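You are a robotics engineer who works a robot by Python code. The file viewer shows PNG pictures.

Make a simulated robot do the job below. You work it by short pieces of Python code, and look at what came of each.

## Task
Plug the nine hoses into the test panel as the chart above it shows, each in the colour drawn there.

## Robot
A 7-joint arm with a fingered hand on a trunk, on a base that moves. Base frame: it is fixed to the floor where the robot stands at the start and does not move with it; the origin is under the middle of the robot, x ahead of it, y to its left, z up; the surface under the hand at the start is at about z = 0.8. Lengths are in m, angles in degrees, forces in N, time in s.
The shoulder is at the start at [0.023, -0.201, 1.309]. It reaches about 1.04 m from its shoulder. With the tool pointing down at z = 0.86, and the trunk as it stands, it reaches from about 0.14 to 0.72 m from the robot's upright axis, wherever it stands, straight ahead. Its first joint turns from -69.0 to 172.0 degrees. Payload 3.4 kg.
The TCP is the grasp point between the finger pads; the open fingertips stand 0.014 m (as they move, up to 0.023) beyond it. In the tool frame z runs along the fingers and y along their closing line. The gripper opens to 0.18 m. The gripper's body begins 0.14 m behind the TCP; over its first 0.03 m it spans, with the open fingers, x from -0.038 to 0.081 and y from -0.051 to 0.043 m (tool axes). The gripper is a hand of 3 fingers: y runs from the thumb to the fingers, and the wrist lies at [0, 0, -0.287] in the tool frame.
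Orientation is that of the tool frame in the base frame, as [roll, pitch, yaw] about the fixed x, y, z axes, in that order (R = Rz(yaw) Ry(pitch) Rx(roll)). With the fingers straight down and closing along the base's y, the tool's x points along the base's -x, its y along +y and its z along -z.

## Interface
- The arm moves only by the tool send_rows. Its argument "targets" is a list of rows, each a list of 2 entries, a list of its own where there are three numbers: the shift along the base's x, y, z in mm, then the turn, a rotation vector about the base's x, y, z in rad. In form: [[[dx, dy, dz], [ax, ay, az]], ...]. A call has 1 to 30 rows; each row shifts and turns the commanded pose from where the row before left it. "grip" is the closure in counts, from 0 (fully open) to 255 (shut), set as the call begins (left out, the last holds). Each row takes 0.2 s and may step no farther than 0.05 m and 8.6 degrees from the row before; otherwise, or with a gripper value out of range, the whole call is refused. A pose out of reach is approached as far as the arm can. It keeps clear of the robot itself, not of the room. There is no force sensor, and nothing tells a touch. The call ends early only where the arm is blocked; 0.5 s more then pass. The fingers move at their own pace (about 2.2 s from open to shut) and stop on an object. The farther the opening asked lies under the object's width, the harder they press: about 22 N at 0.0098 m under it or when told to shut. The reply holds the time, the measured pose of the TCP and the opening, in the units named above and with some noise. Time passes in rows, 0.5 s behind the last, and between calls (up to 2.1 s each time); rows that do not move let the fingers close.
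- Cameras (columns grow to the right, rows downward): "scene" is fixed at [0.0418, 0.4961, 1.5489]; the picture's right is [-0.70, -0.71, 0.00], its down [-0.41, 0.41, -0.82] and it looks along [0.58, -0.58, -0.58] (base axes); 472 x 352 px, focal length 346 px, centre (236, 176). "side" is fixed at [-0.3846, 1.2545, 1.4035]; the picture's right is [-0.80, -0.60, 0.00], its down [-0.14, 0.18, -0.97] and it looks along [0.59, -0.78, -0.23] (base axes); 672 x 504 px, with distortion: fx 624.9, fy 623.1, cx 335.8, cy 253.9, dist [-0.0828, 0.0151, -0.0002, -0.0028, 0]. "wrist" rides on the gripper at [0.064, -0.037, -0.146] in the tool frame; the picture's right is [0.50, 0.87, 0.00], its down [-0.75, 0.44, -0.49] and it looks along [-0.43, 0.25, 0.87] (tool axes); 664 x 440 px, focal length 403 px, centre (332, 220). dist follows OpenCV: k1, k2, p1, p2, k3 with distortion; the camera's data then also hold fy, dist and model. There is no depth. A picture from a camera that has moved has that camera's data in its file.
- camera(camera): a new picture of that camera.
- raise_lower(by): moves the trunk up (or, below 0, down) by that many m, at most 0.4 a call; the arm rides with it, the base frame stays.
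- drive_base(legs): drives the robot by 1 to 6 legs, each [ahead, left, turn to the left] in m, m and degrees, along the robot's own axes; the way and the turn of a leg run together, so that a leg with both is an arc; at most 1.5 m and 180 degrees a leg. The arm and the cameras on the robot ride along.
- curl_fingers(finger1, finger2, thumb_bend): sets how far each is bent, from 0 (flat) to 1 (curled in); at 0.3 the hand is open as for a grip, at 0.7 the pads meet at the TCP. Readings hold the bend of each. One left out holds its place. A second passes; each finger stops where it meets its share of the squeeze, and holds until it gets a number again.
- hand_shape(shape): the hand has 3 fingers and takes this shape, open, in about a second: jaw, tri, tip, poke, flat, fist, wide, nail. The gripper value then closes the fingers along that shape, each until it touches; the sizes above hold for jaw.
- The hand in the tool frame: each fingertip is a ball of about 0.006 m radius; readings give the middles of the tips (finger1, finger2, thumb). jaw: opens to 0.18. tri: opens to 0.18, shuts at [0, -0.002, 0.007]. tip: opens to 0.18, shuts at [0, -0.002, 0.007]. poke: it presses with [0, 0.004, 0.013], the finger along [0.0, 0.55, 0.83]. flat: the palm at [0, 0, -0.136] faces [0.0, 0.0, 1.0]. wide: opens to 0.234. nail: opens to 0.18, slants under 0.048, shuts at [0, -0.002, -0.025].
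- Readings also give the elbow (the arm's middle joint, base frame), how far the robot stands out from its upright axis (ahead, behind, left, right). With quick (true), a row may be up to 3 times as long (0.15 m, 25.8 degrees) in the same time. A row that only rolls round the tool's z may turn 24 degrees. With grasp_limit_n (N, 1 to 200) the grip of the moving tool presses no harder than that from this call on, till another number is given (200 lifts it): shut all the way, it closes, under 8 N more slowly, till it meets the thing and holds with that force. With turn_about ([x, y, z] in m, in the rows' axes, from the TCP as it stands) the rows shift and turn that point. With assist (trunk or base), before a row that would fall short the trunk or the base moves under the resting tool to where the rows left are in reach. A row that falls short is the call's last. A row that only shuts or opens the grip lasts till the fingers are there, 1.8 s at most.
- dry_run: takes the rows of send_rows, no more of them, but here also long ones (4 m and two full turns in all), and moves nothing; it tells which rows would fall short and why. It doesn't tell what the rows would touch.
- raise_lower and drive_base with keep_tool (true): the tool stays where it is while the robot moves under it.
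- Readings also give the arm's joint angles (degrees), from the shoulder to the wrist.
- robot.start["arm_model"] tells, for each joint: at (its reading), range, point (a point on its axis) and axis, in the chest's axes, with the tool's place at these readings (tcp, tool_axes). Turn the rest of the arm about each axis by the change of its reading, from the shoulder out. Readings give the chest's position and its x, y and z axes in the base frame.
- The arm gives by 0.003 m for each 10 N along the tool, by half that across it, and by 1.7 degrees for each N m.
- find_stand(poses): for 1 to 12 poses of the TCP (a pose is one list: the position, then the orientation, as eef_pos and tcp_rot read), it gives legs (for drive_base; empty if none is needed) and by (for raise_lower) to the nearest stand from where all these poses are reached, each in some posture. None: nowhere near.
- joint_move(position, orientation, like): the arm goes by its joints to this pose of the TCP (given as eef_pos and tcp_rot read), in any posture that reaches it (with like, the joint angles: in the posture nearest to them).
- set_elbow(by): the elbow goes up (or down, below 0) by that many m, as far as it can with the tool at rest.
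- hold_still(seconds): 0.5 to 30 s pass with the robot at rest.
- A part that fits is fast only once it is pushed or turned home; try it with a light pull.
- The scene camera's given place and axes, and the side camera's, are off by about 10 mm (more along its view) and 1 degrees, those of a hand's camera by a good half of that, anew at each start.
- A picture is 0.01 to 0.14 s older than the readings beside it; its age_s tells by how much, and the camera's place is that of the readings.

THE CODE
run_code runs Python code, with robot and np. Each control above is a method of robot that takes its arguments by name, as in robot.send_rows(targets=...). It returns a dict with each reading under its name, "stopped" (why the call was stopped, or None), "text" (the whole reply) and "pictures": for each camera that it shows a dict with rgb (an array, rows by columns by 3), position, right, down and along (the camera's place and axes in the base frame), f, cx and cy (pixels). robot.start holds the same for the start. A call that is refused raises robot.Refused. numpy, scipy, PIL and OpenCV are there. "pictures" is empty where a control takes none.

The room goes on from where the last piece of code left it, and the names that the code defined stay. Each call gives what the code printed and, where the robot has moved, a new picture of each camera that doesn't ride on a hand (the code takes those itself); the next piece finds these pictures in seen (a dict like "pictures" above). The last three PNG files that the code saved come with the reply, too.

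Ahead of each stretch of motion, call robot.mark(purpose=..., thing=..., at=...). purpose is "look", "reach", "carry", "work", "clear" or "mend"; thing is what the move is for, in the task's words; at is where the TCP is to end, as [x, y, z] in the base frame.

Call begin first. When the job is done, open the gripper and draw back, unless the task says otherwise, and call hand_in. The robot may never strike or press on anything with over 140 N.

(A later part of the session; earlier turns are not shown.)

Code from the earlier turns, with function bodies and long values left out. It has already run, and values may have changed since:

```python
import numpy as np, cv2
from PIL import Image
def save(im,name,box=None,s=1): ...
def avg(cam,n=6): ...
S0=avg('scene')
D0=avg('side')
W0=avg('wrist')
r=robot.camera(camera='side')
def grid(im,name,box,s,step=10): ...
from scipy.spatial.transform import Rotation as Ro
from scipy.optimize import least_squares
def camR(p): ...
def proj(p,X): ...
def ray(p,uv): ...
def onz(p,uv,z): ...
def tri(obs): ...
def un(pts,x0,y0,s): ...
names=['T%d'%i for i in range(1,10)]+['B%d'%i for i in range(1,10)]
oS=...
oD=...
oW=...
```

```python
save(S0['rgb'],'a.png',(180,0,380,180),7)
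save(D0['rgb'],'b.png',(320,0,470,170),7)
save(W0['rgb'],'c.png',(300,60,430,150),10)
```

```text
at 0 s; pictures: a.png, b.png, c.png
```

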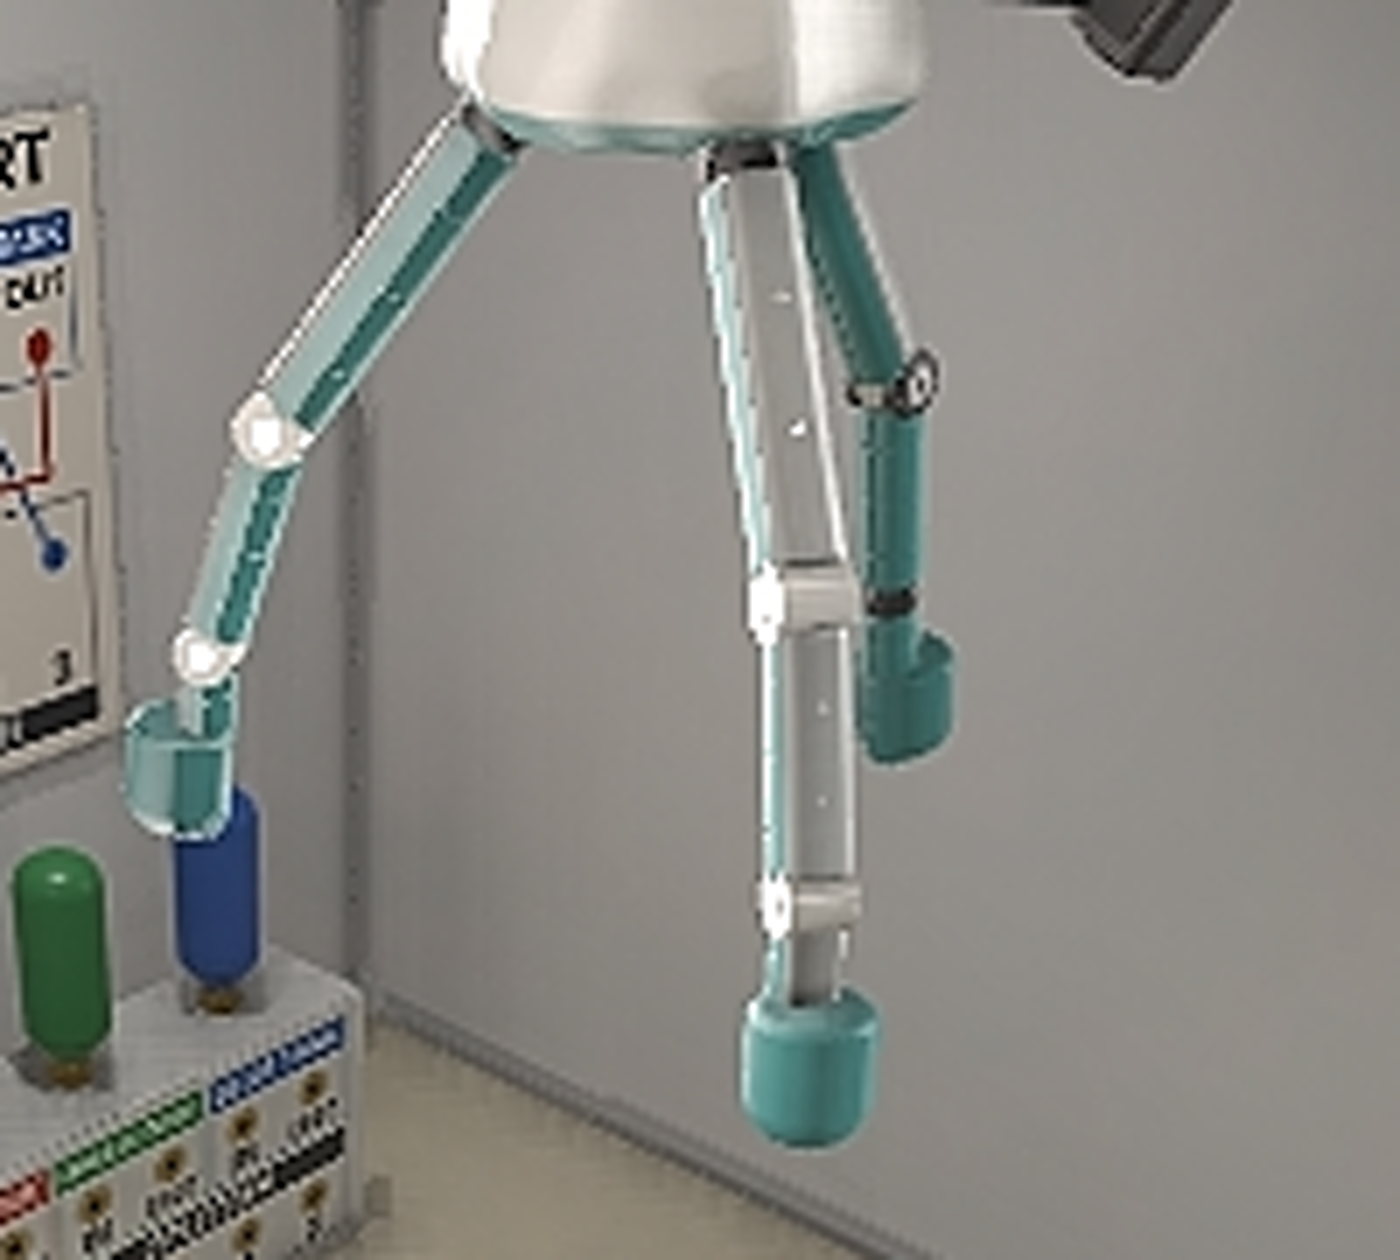

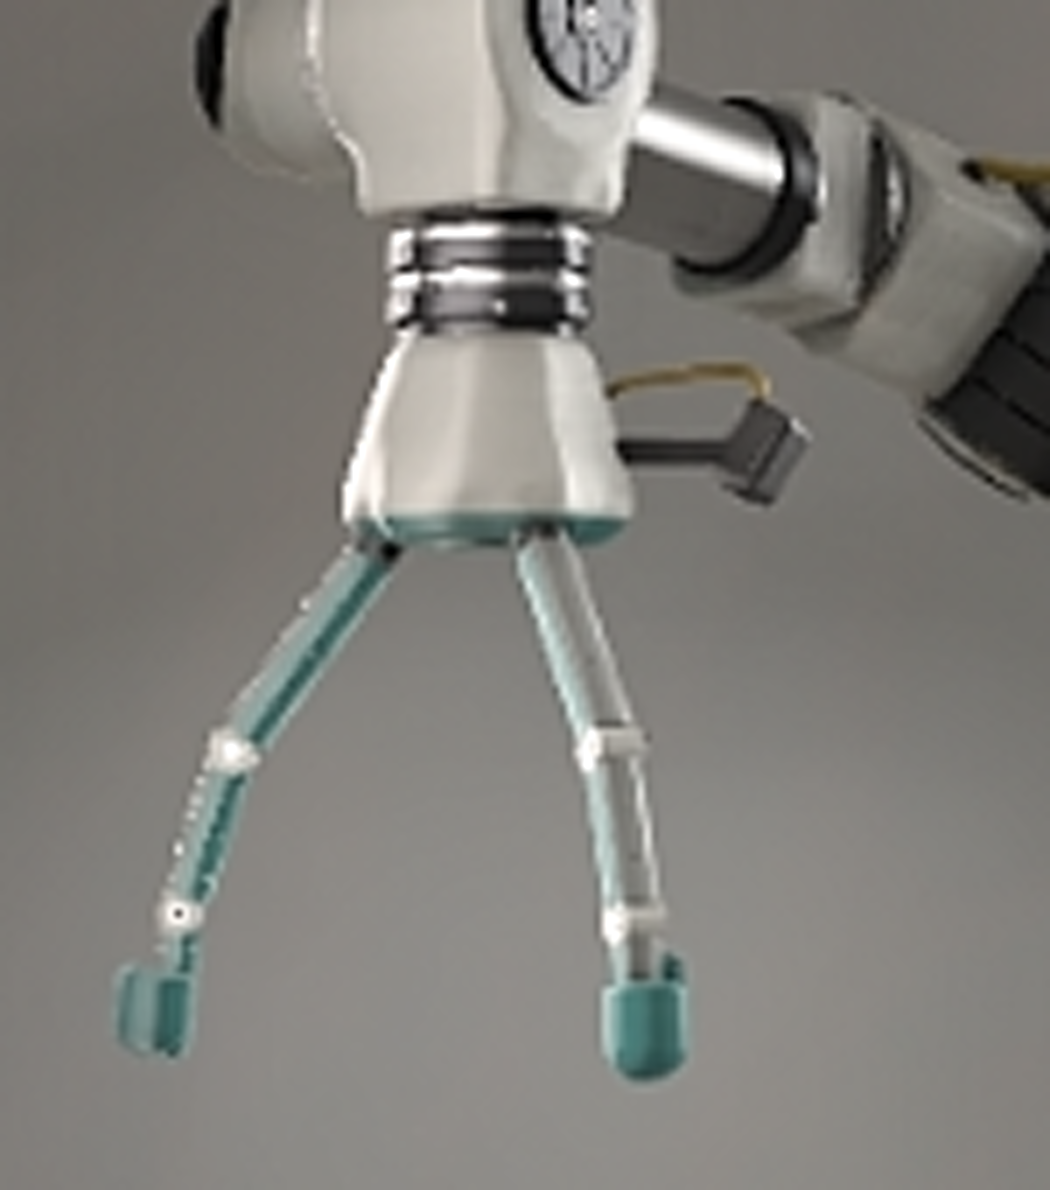

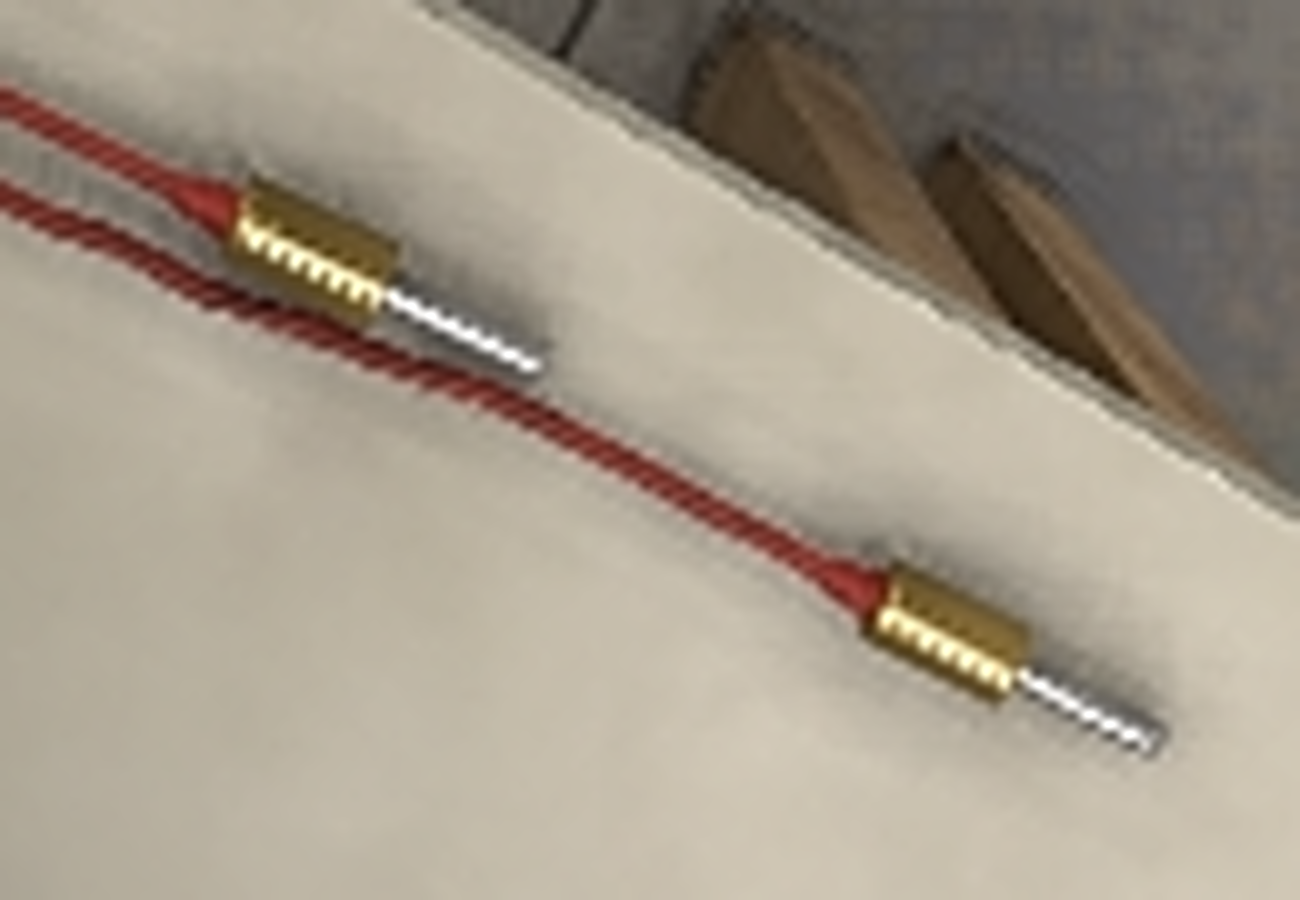

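```python
def Rt(r): return Ro.from_euler('xyz',r['tcp_rot'],degrees=True).as_matrix()
r0=robot.start
R=Rt(r0); P=np.array(r0['eef_pos'])
def overlay(p,pts,name,box=None,s=2,col=(255,0,255),lines=()):
    im=p['rgb']; box=box or (0,0,im.shape[1],im.shape[0])
    o=cv2.resize(im[box[1]:box[3],box[0]:box[2]],None,fx=s,fy=s,interpolation=cv2.INTER_CUBIC).copy()
    f=lambda uv:(int(round((uv[0]-box[0])*s*16-8)),int(round((uv[1]-box[1])*s*16-8)))
    if len(pts):
        for uv in proj(p,np.array(pts)): cv2.circle(o,f(uv),32,col,-1,cv2.LINE_AA,4)
    for L in lines:
        uv=proj(p,np.array(L))
        for a,b in zip(uv[:-1],uv[1:]): cv2.line(o,f(a),f(b),(0,255,0),1,cv2.LINE_AA,4)
    if name: Image.fromarray(o).save(name)
    return o
tips=np.array(r0['fingertips']); th=np.linspace(0,2*np.pi,40)
L=[]
for t in tips:
    for rad in(0.006,0.012):
        L.append([P+R@(t+[rad*np.cos(a),rad*np.sin(a),0]) for a in th])
overlay(W0,[P+R@t for t in tips]+[P],'a.png',lines=L)
overlay(S0,[P+R@t for t in tips]+[P],'b.png',(180,50,340,180),8,lines=L)
overlay(D0,[P+R@t for t in tips]+[P],'c.png',(325,110,435,165),12,lines=L)
```

```text
at 0 s; pictures: a.png, b.png, c.png
```

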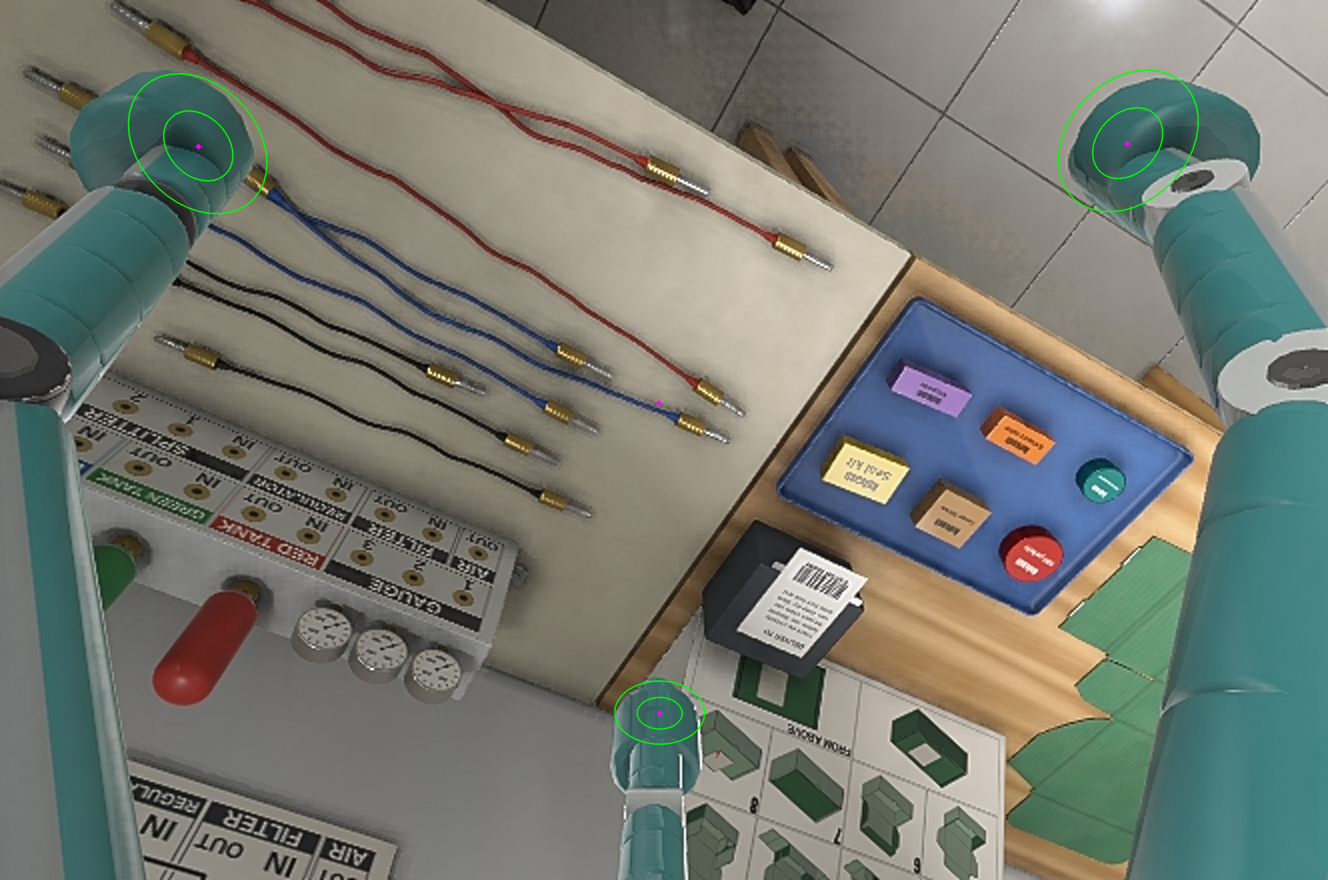

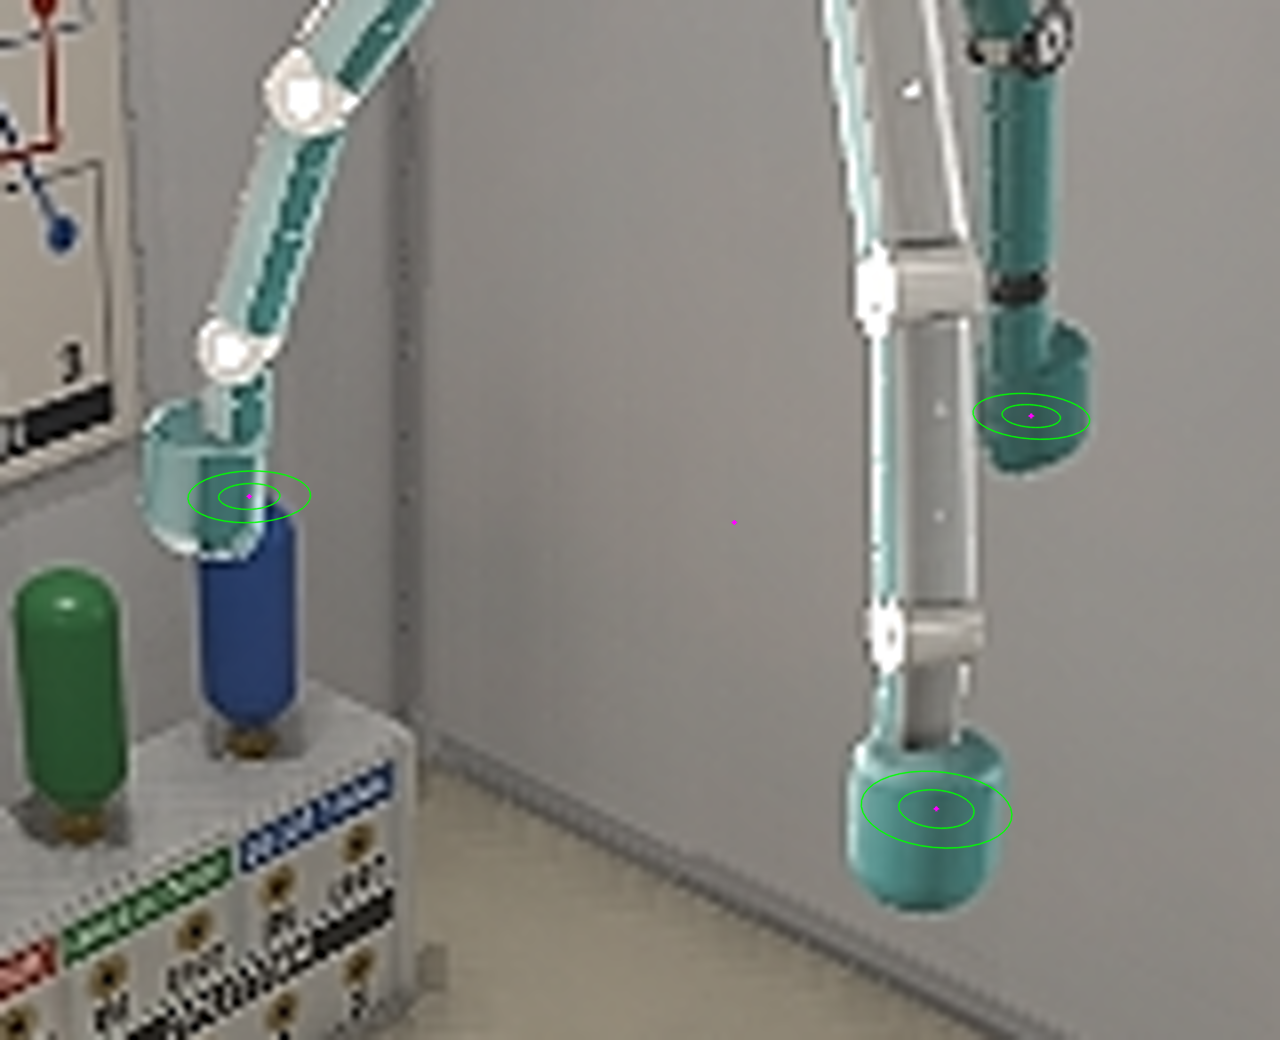

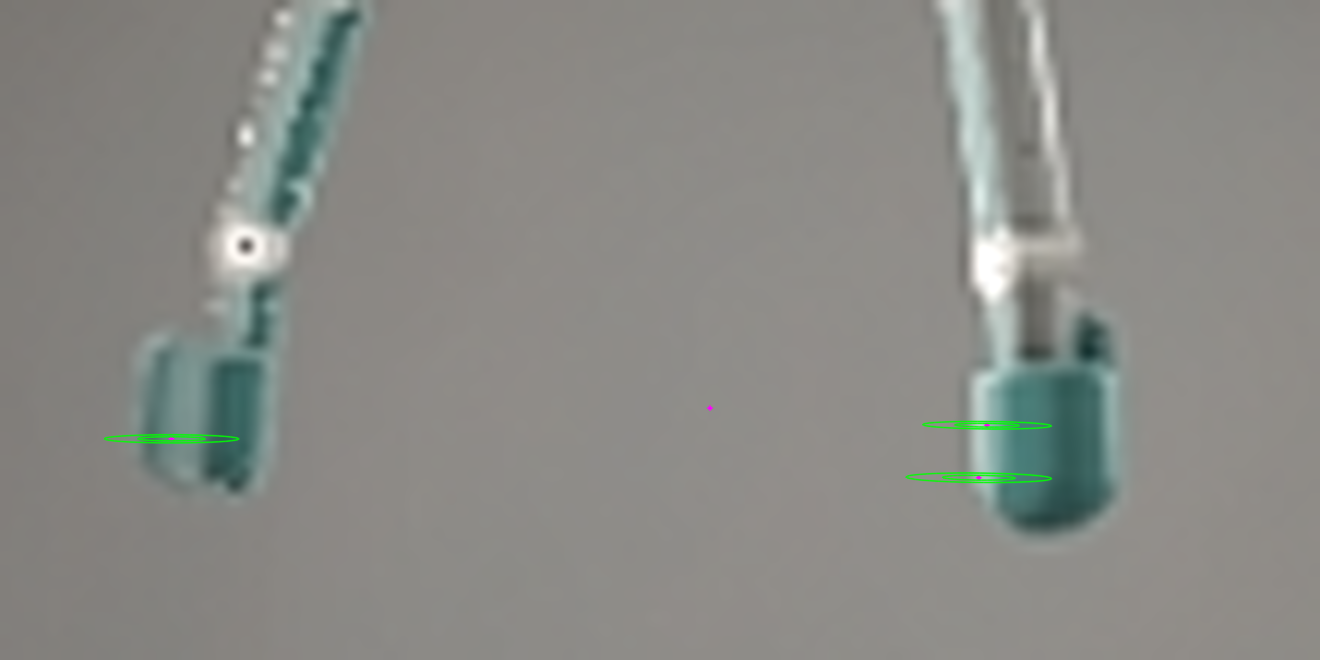

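```python
def adj(p,d):
    q=dict(p); Rm=Ro.from_rotvec(d[3:]).as_matrix()
    q['position']=p['position']+d[:3]
    for k in('right','down','along'): q[k]=Rm@p[k]
    return q
def ports(par):
    x,y,z,yaw,pit,dz=par
    e=np.array([np.sin(yaw),-np.cos(yaw),0])
    o={}
    for i in range(9):
        o['B%d'%(i+1)]=np.array([x,y,z])+e*pit*(i-4); o['T%d'%(i+1)]=o['B%d'%(i+1)]+[0,0,dz]
    return o
pl=[k for k in oS if k not in names and (k in oD or k in oW)]
def res(v):
    cams=[adj(S0,v[0:6]),adj(D0,v[6:12]),adj(W0,v[12:18])]
    X=ports(v[18:24]); zp=v[24]
    for i,k in enumerate(pl): X[k]=np.r_[v[25+2*i:27+2*i],zp+(0.004 if k=='U2R' else 0)]
    r=[]
    for c,o in zip(cams,(oS,oD,oW)):
        for k in o:
            if k in X: r+=list((proj(c,X[k])[0]-o[k])/(0.2 if k in names else 0.5))
    r+=list(v[0:3]/0.01)+list(v[3:6]/0.012)+list(v[6:9]/0.01)+list(v[9:12]/0.012)+list(v[12:15]/0.004)+list(v[15:18]/0.007)
    return np.array(r)
v0=np.r_[np.zeros(18),0.79,-0.017,0.84,0.025,0.048,0.066,0.807,np.concatenate([onz(S0,oS[k],0.807)[:2] for k in pl])]
s=least_squares(res,v0); v=s.x
print(s.cost,len(s.fun)); print(v[:18].reshape(3,6).round(4)); print(v[18:25].round(4))
dS,dD,dW=v[0:6],v[6:12],v[12:18]; PAR=v[18:24]; PORT=ports(PAR); ZP=v[24]
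Sc,Dc,Wc=adj(S0,dS),adj(D0,dD),adj(W0,dW)
PL={k:np.r_[v[25+2*i:27+2*i],ZP] for i,k in enumerate(pl)}
for k in PL: print(k,PL[k].round(4))
zt=ZP-0.007
print('table corners',onz(Sc,(363,209),zt),onz(Dc,(477,311),zt),onz(Dc,(319,413),zt),onz(Sc,(42,241),zt),onz(Sc,(233,143),zt))
print('floor wall', onz(Dc,(328,485),0), onz(Sc,(280,303),0), onz(Sc,(340,345),0))
print('blue tank top',tri([(Sc,(211,113.5)),(Dc,(304,220.5))]),'red',tri([(Sc,(163,132)),(Dc,(262,230))]),'gauge1',tri([(Sc,(121.5,183)),(Dc,(227,272.5))]))
print('panel top corner',tri([(Sc,(115.5,201)),(Dc,(221.5,288.5))]),'chart corner',tri([(Sc,(76,151)),(Dc,(174,248))]))
# plug size from the wrist picture
for nm,pts in dict(a=[(238,207),(388,278),(545,366)],b=[(878,593),(1018,665),(1168,745)]).items():
    X=[onz(Wc,(300+a/10,60+b/10),ZP) for a,b in pts]; print(np.linalg.norm(X[1]-X[0]),np.linalg.norm(X[2]-X[1]))
print('dia',np.linalg.norm(onz(Wc,(300+89.5,60+55.8),ZP)-onz(Wc,(300+86,60+62.8),ZP)))
```

```text
27.436385995205367 212
[[ 0.0035 -0.0053  0.0014 -0.0033  0.0092  0.0005]
 [ 0.01    0.0075 -0.008  -0.0044 -0.0046  0.0002]
 [-0.0022 -0.0003  0.0011 -0.0068 -0.0056  0.008 ]]
[ 0.7969 -0.0195  0.8387  0.0312  0.048   0.0659  0.8056]
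K1L [0.7189 0.2131 0.8056]
K1R [ 0.7403 -0.1282  0.8056]
K2L [0.6784 0.1559 0.8056]
K2R [ 0.6806 -0.1856  0.8056]
K3L [0.6474 0.0658 0.8056]
K3R [ 0.6705 -0.2753  0.8056]
U1L [0.6272 0.1729 0.8056]
U1R [ 0.6201 -0.2512  0.8056]
U2L [0.5759 0.2865 0.8056]
U2R [ 0.558  -0.1261  0.8056]
U3L [0.5699 0.1579 0.8056]
U3R [ 0.5732 -0.266   0.8056]
R1L [0.5386 0.2837 0.8056]
R1R [ 0.4966 -0.217   0.8056]
R2L [0.3904 0.1469 0.8056]
R2R [ 0.4519 -0.3517  0.8056]
R3L [0.3904 0.269  0.8056]
table corners [ 0.36350077 -0.42806238  0.79861641] [ 0.37025039 -0.43518299  0.79861641] [0.34636999 0.36555621 0.79861641] [0.95398699 0.38603584 0.79861641] [ 0.97556441 -0.42195756  0.79861641]
floor wall [ 0.91642575 -0.39481927  0.        ] [ 0.6326539  -0.42683796  0.        ] [ 0.29930417 -0.45330277  0.        ]
blue tank top [ 0.83779301 -0.18284438  1.06340453] red [0.83935072 0.0024647  1.06275051] gauge1 [0.80715968 0.17277382 0.97955475]
panel top corner [0.79072137 0.20810858 0.94623542] chart corner [0.96375101 0.21693756 1.03253677]
0.02625864027742003 0.028962725451470567
0.027101963437742446 0.029834370254913676
dia 0.012742025230044265
at 0 s; pictures: none, as the robot has not moved
```

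```python
AM=robot.start['arm_model']; q0=np.array(AM['at']); RNG=np.array(AM['range'])
AP=np.array(AM['point']); AX=np.array(AM['axis']); AX/=np.linalg.norm(AX,axis=1)[:,None]
def fk(q,chest):
    cp,cR=chest
    Rm=np.eye(3); t=np.zeros(3); pts=[]
    for i in range(7):
        pts.append(Rm@AP[i]+t)
        Ri=Ro.from_rotvec(AX[i]*np.radians(q[i]-q0[i])).as_matrix()
        t=Rm@(AP[i]-Ri@AP[i])+t; Rm=Rm@Ri
    return cp+cR@(Rm@np.array(AM['tcp'])+t), cR@Rm@np.array(AM['tool_axes']).T, np.array([cp+cR@p for p in pts])
def chest(r): return np.array(r['chest position']),np.array(r['chest axes']).T
CH=chest(robot.start); print(fk(q0,CH))
def ik(P,R,qi,ch,w=1e-3):
    def f(q):
        p,Rm,_=fk(q,ch); return np.r_[(p-P)*10,Ro.from_matrix(Rm@R.T).as_rotvec()*3,w*np.radians(q-qi)]
    s=least_squares(f,np.clip(qi,RNG[:,0]+1,RNG[:,1]-1),bounds=(RNG[:,0],RNG[:,1]))
    return s.x,np.linalg.norm(s.fun[:6])
U=np.array([np.sqrt(3)/2,-.5,0]); LAT=np.array([.5,np.sqrt(3)/2,0]); EZ=np.array([0,0,1.])
def plugaxes(al):
    al=np.radians(al); a=-U*np.cos(al)+EZ*np.sin(al); h=-U*np.sin(al)-EZ*np.cos(al)
    return np.array([a,np.cross(h,a),h]).T   # columns: forward,left,up in tool frame
def Rhead(head,al,pitch=0,roll=0):
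    return Ro.from_euler('ZYX',[head,-pitch,roll],degrees=True).as_matrix()@plugaxes(al).T
def eul(R): return Ro.from_matrix(R).as_euler('xyz',degrees=True)
print(eul(Rhead(30,0)),plugaxes(35))
AL=35
tests=[('K1L',[.72,.21,.815],90),('B1',[.77,.17,.845],0),('T9',[.78,-.21,.91],0),('K1R',[.74,-.13,.815],-90),('R2R',[.45,-.35,.815],-90),('R3L',[.39,.27,.815],90)]
for dx,dz in((0,0),(0,-.1),(.05,-.15)):
  ch=(CH[0]+[dx,0,dz],CH[1]); print(dx,dz)
  for nm,P,hd in tests:
    for qi in (np.array([80,10,-60,60,-50,60,150.]),np.array([80,10,-60,60,130,-60,-20.])):
        q,e=ik(np.array(P),Rhead(hd,AL),qi,ch); print('  ',nm,q.round(0),round(e,3),fk(q,ch)[2][3].round(2))
```

```text
(array([0.33775984, 0.12396094, 1.32525748]), array([[-1.00000386e+00, -1.28340000e-04,  1.59984000e-03],
       [-7.28200000e-05,  1.00000378e+00, -3.00180000e-04],
       [-1.60002000e-03, -2.98440000e-04, -1.00000764e+00]]), array([[ 0.02300914, -0.12720144,  1.30815316],
       [ 0.02301049, -0.20210162,  1.30811833],
       [ 0.11070487, -0.21963536,  1.38120913],
       [ 0.31945618, -0.22885162,  1.55408914],
       [ 0.36249472, -0.12381066,  1.58649994],
       [ 0.33733747,  0.12404398,  1.61248789],
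       [ 0.33739489,  0.12404298,  1.55748241]]))
[180.   0. 180.] [[-0.70940648  0.5        -0.49673176]
 [ 0.40957602  0.8660254   0.28678822]
 [ 0.57357644  0.         -0.81915204]]
0 0
   K1L [  71.  -12. -147.   10.    1.   54.   28.] 0.287 [ 0.37 -0.11  1.16]
   K1L [  68.  -14.  -69.   20.   90.  -59. -128.] 0.219 [ 0.37 -0.08  1.18]
   B1 [  70.  -14.  -78.   27. -142.   55.  172.] 0.0 [ 0.37 -0.08  1.19]
   B1 [  73.  -12. -110.   47.   49.  -55.   21.] 0.0 [ 0.37 -0.09  1.18]
   T9 [  78.   38.  -89.   69. -120.   51.  161.] 0.0 [ 0.34 -0.42  1.24]
   T9 [ 65.  39. -82.  87.  41. -60.  -1.] 0.0 [ 0.31 -0.42  1.18]
   K1R [  76.    4. -147.    2.  -39.   68.  172.] 2.536 [ 0.39 -0.21  1.18]
   K1R [  74.  -14. -131.   20.   90.  -80.   71.] 0.314 [ 0.37 -0.09  1.18]
   R2R [  91.   60. -147.   72.  -46.   33.  172.] 2.904 [ 0.23 -0.53  1.28]
   R2R [  51.   49.  -86.  114.   42. -110.   97.] 0.0 [ 0.24 -0.47  1.13]
   R3L [  67.   10. -101.   86. -105.   40.  107.] 0.0 [ 0.37 -0.24  1.15]
   R3L [  59.   13. -100.  105.   50.  -48.  -49.] 0.0 [ 0.35 -0.26  1.1 ]
0 -0.1
   K1L [  79.  -12. -147.   10.    0.   62.   34.] 0.079 [ 0.38 -0.1   1.11]
   K1L [  76.  -15.  -66.   20.   90.  -68. -124.] 0.012 [ 0.38 -0.08  1.13]
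   B1 [  74.   -9.  -70.   42. -144.   69.  172.] 0.0 [ 0.39 -0.11  1.11]
   B1 [  82.   -7. -105.   60.   53.  -64.   22.] 0.0 [ 0.4  -0.13  1.14]
   T9 [  86.   41.  -87.   74. -115.   60.  159.] 0.0 [ 0.33 -0.43  1.18]
   T9 [ 75.  41. -82.  93.  49. -68.  -3.] 0.0 [ 0.32 -0.43  1.13]
   K1R [  85.    1. -147.    2.  -47.   81.  172.] 2.498 [ 0.4  -0.19  1.14]
   K1R [  81.  -14. -126.   20.   90.  -89.   67.] 0.121 [ 0.38 -0.08  1.13]
   R2R [ 103.   49. -147.   56.  -51.   67.  172.] 3.086 [ 0.29 -0.48  1.24]
   R2R [  66.   53.  -91.  124.   55. -115.  101.] 0.0 [ 0.25 -0.49  1.1 ]
   R3L [  75.   12.  -96.   94. -102.   47.  113.] 0.0 [ 0.39 -0.25  1.1 ]
   R3L [ 68.  14. -96. 115.  57. -55. -45.] 0.0 [ 0.37 -0.26  1.06]
0.05 -0.15
   K1L [ 76.   2. -82.  38. -74.  65.  57.] 0.0 [ 0.45 -0.18  1.07]
   K1L [ 79.   5. -84.  64.  98. -60. -98.] 0.0 [ 0.45 -0.21  1.08]
   B1 [  68.   -5.  -57.   63. -156.   86.  172.] 0.0 [ 0.43 -0.14  1.03]
   B1 [  85.   -1. -100.   77.   51.  -75.   28.] 0.0 [ 0.45 -0.16  1.11]
   T9 [  87.   47.  -83.   87. -116.   68.  163.] 0.0 [ 0.36 -0.46  1.14]
   T9 [ 76.  47. -78. 106.  51. -76.   1.] 0.0 [ 0.35 -0.46  1.09]
   K1R [  90.   -2. -147.    2.  -52.   92.  172.] 2.534 [ 0.46 -0.17  1.12]
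   K1R [  90.    2. -113.   57.   82.  -99.   85.] 0.0 [ 0.46 -0.19  1.14]
   R2R [-52. 147.  23. 137.  80. -73. 120.] 0.0 [ 0.35 -0.4   1.33]
   R2R [  80.   59. -101.  137.   66. -115.  109.] 0.0 [ 0.3  -0.51  1.11]
   R3L [  79.   11.  -94.  104. -105.   52.  125.] 0.0 [ 0.45 -0.25  1.08]
   R3L [ 70.  13. -94. 124.  55. -61. -36.] 0.0 [ 0.43 -0.26  1.02]
at 0 s; pictures: none, as the robot has not moved
```

```python
robot.mark(purpose='reach',thing='black hose',at=[0.719,0.213,0.815])
r=robot.curl_fingers(finger1=0.58,finger2=1.0,thumb_bend=0.58)
print(r['text'])
w=robot.camera(camera='wrist')['pictures']['wrist']; save(w['rgb'],'a.png',s=2)
s_=avg('scene',3); save(s_['rgb'],'b.png',(180,0,380,180),6)
d_=avg('side',3); save(d_['rgb'],'c.png',(320,0,470,170),6)
```

```text
time_s: 2.2
eef_pos: [0.339, 0.1242, 1.3241]
tcp_rot: [179.9, -0.1, 180.0]
gripper_width: 0.0467
shape: fingers
bend: [0.57, 0.8, 0.57]
fingertips: [[0.0309, 0.0181, 0.007], [0.023, -0.0135, -0.0086], [0.0004, -0.0358, 0.0074]]
joint angles: [130.5, 8.6, -91.3, 87.3, -50.8, 96.2, 170.5]
elbow: [0.32, -0.226, 1.5547]
trunk travel left (down, up): [-0.415, 0.128]
robot x, y, heading: [0.0031, -0.0004, 0.1]
stands out: [0.449, 0.258, 0.242, 0.291]
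chest position: [0.0063, -0.0034, 1.3078]
chest axes: [[0.9999, 0.0, -0.0134], [0.0, 1.0, 0.0017], [0.0134, -0.0017, 0.9999]]
at 2 s; pictures: scene, side, a.png, b.png, c.png
```

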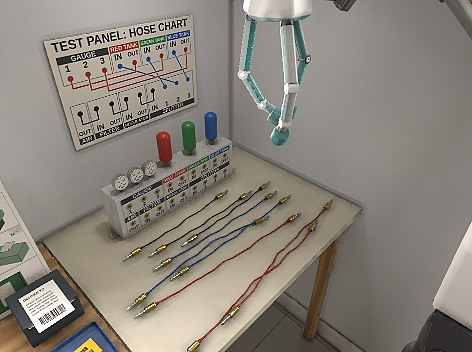

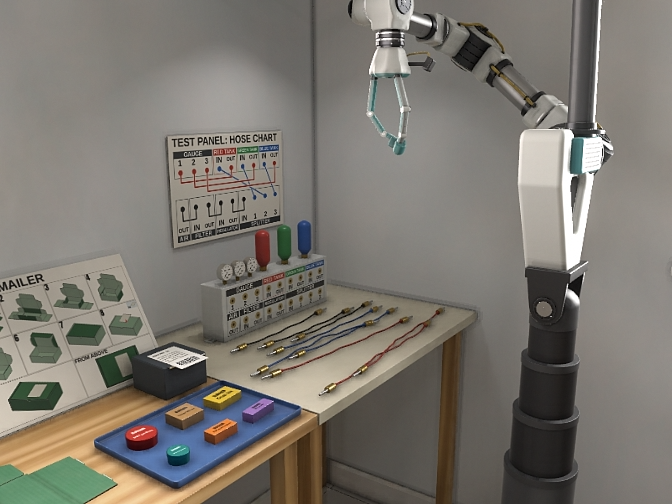

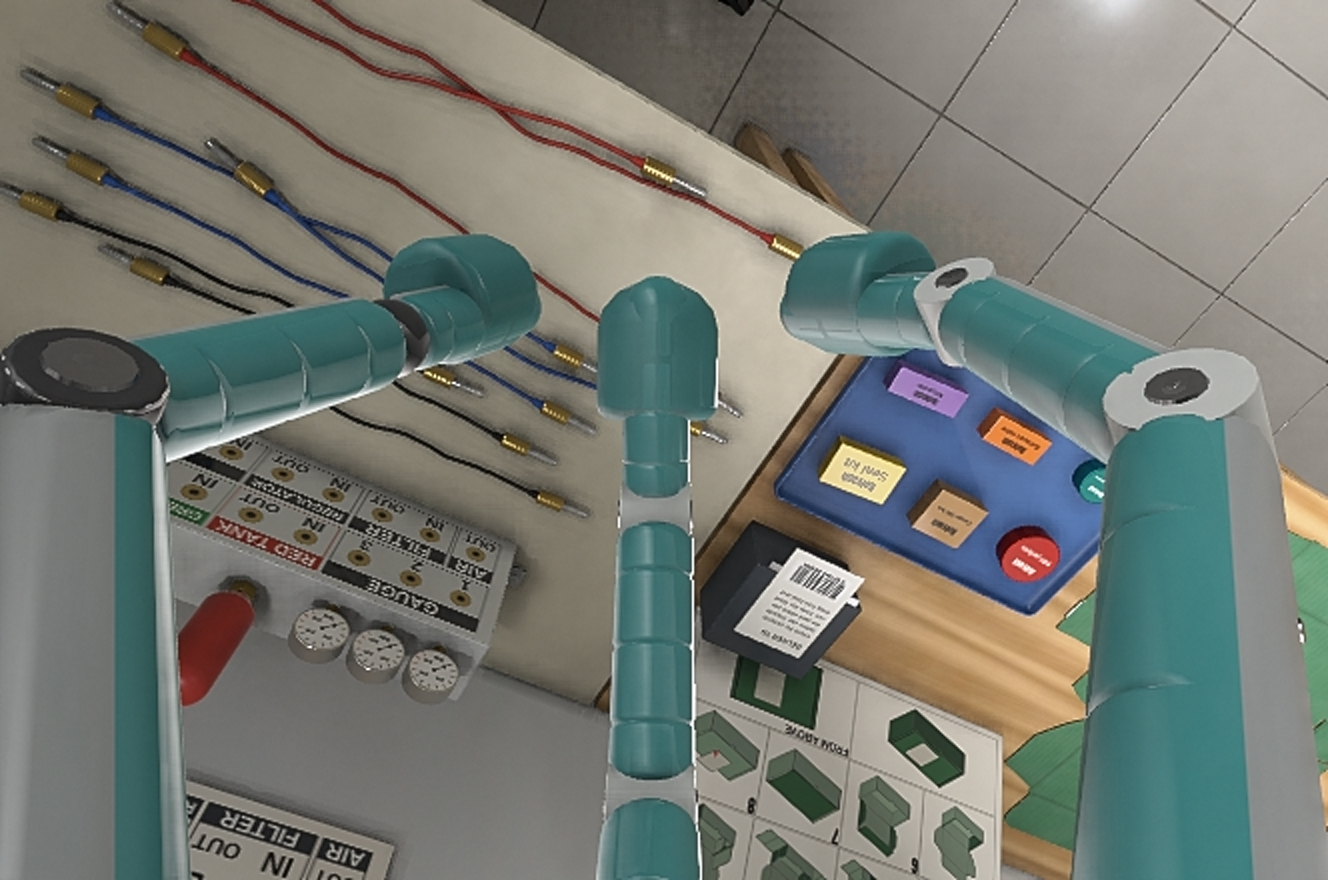

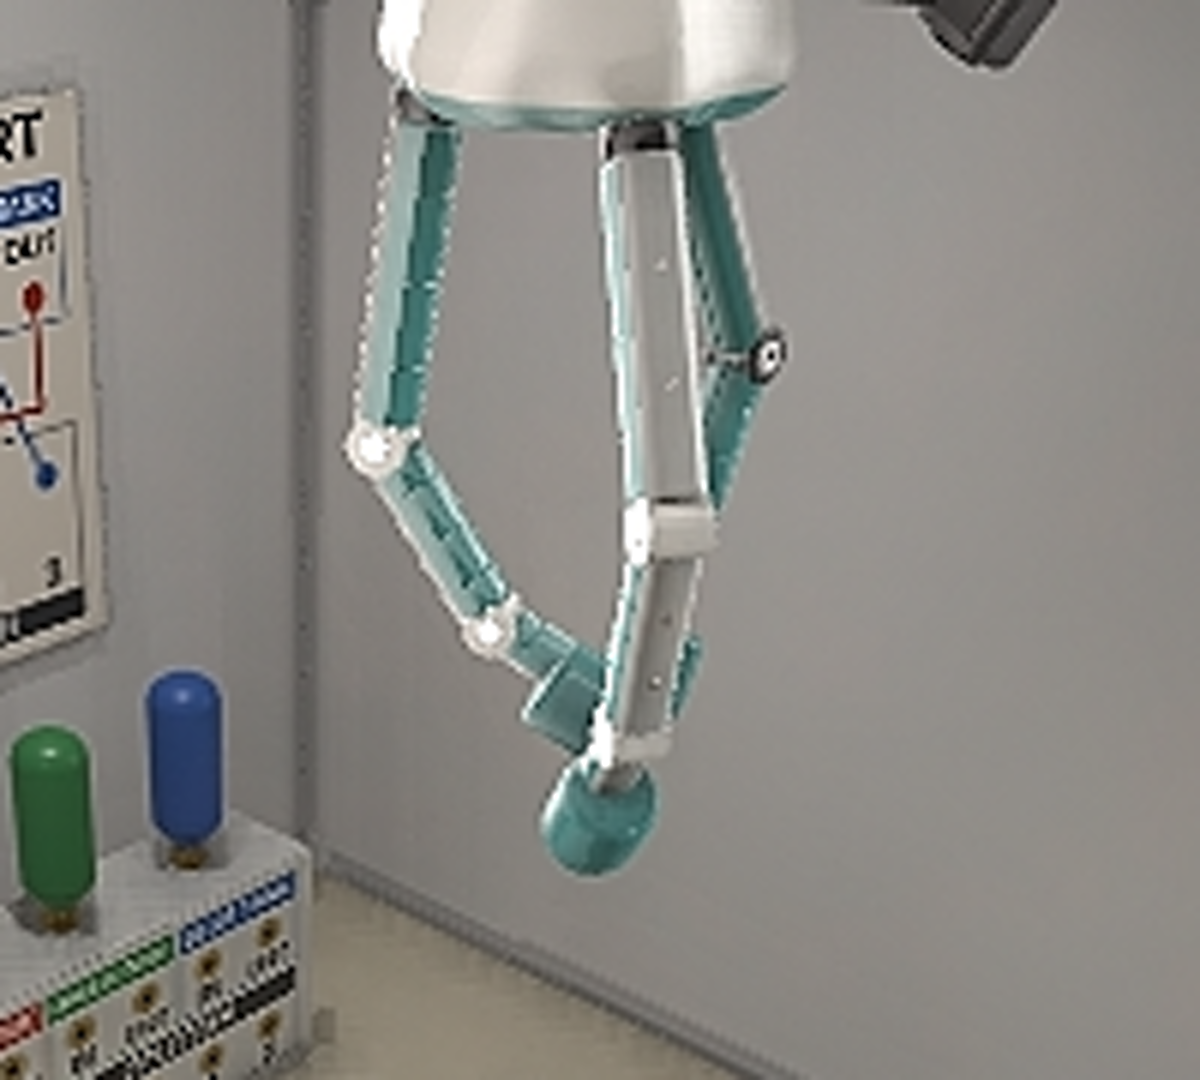

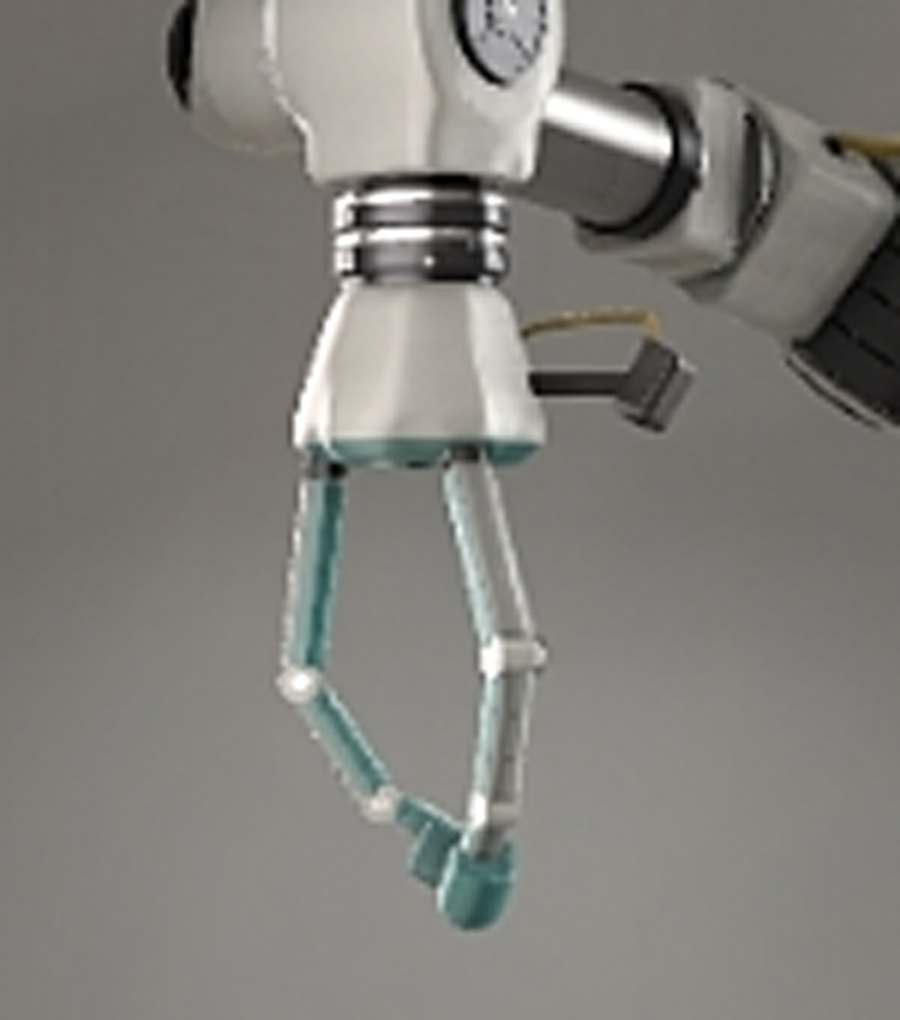

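```python
print(robot.camera(camera='wrist').keys())
r=robot.hold_still(seconds=1.0); print(r['text'])
w=robot.camera(camera='wrist')['pictures']['wrist']; save(w['rgb'],'a.png',s=2)
s_=avg('scene',3); save(s_['rgb'],'b.png',(180,0,380,180),6)
```

```text
dict_keys(['stopped', 'text', 'taken', 'pictures'])
time_s: 3.2
eef_pos: [0.3391, 0.124, 1.3241]
tcp_rot: [179.9, -0.1, 180.0]
gripper_width: 0.0467
shape: fingers
bend: [0.57, 0.88, 0.57]
fingertips: [[0.0309, 0.0181, 0.007], [0.0351, -0.0204, -0.0297], [0.0004, -0.0358, 0.0074]]
joint angles: [130.5, 8.6, -91.3, 87.3, -50.7, 96.1, 170.5]
elbow: [0.3168, -0.2293, 1.5512]
trunk travel left (down, up): [-0.415, 0.128]
robot x, y, heading: [0.0031, -0.0004, 0.1]
stands out: [0.449, 0.258, 0.242, 0.291]
chest position: [0.0064, -0.0034, 1.3078]
chest axes: [[0.9999, 0.0, -0.0135], [0.0, 1.0, 0.0018], [0.0135, -0.0018, 0.9999]]
at 3 s; pictures: scene, side, a.png, b.png
```

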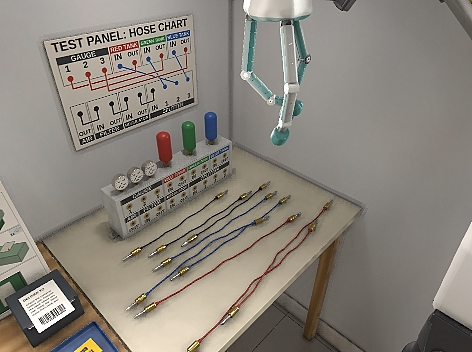

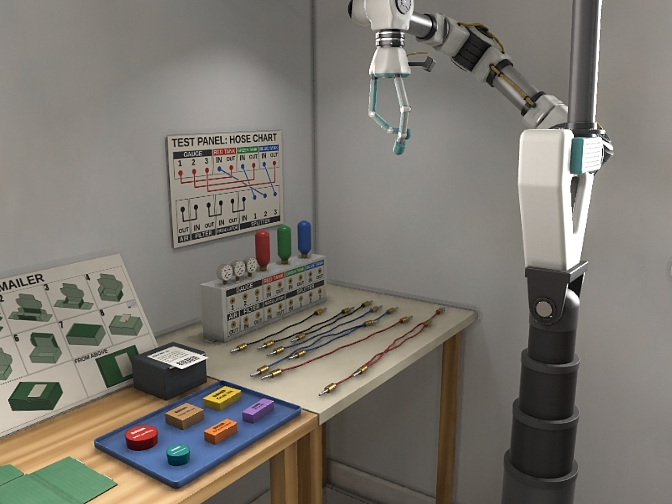

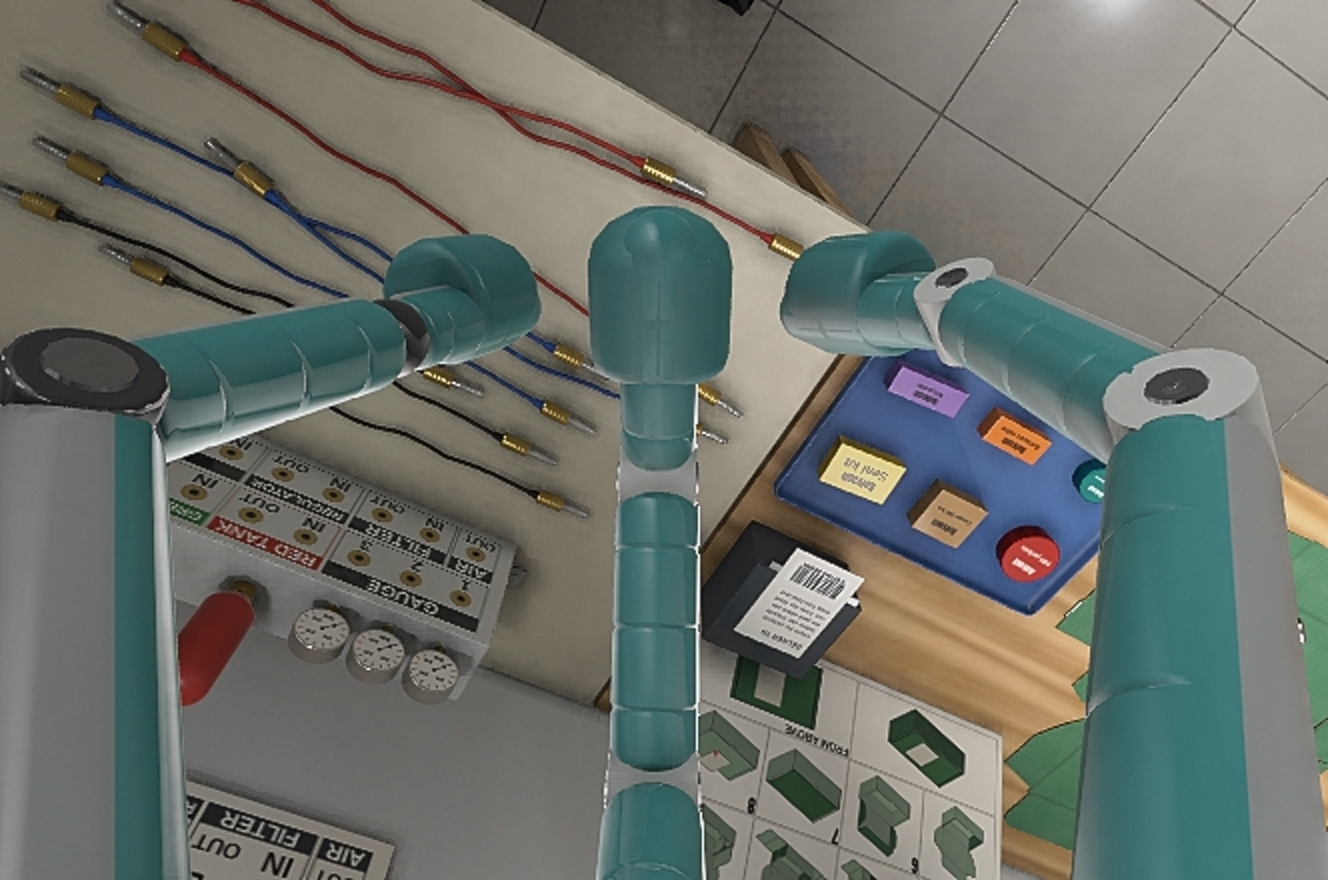

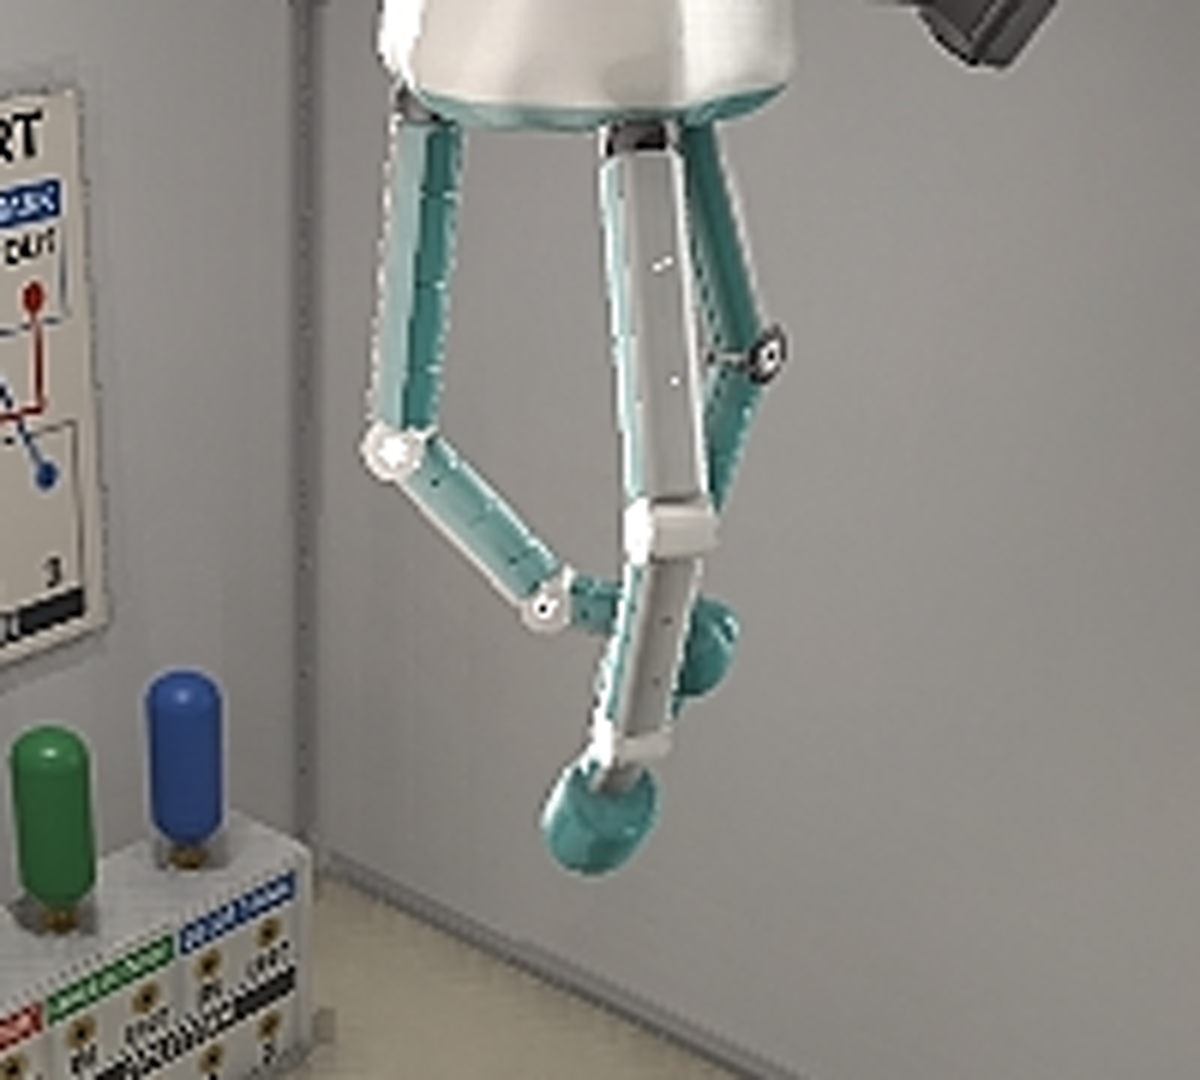

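```python
W1=avg('wrist'); S1=avg('scene'); D1=avg('side')
r1=r
R=Rt(r); P=np.array(r['eef_pos']); tips=np.array(r['fingertips'])
def ball(p,c,rad):
    d=c-p['position']; d/=np.linalg.norm(d); a=np.cross(d,[0,0,1.]); a/=np.linalg.norm(a); b=np.cross(d,a)
    return [c+rad*(a*np.cos(t)+b*np.sin(t)) for t in np.linspace(0,2*np.pi,40)]
Wa=adj(W1,dW); Sa=adj(S1,dS); Da=adj(D1,dD)
overlay(Wa,[P+R@t for t in tips],'a.png',(180,90,490,210),4,lines=[ball(Wa,P+R@t,.0064) for t in tips])
overlay(Sa,[P+R@t for t in tips],'b.png',(255,90,315,155),16,lines=[ball(Sa,P+R@t,.0064) for t in tips])
overlay(Da,[P+R@t for t in tips],'c.png',(370,110,420,160),20,lines=[ball(Da,P+R@t,.0064) for t in tips])
```

```text
at 3 s; pictures: a.png, b.png, c.png
```

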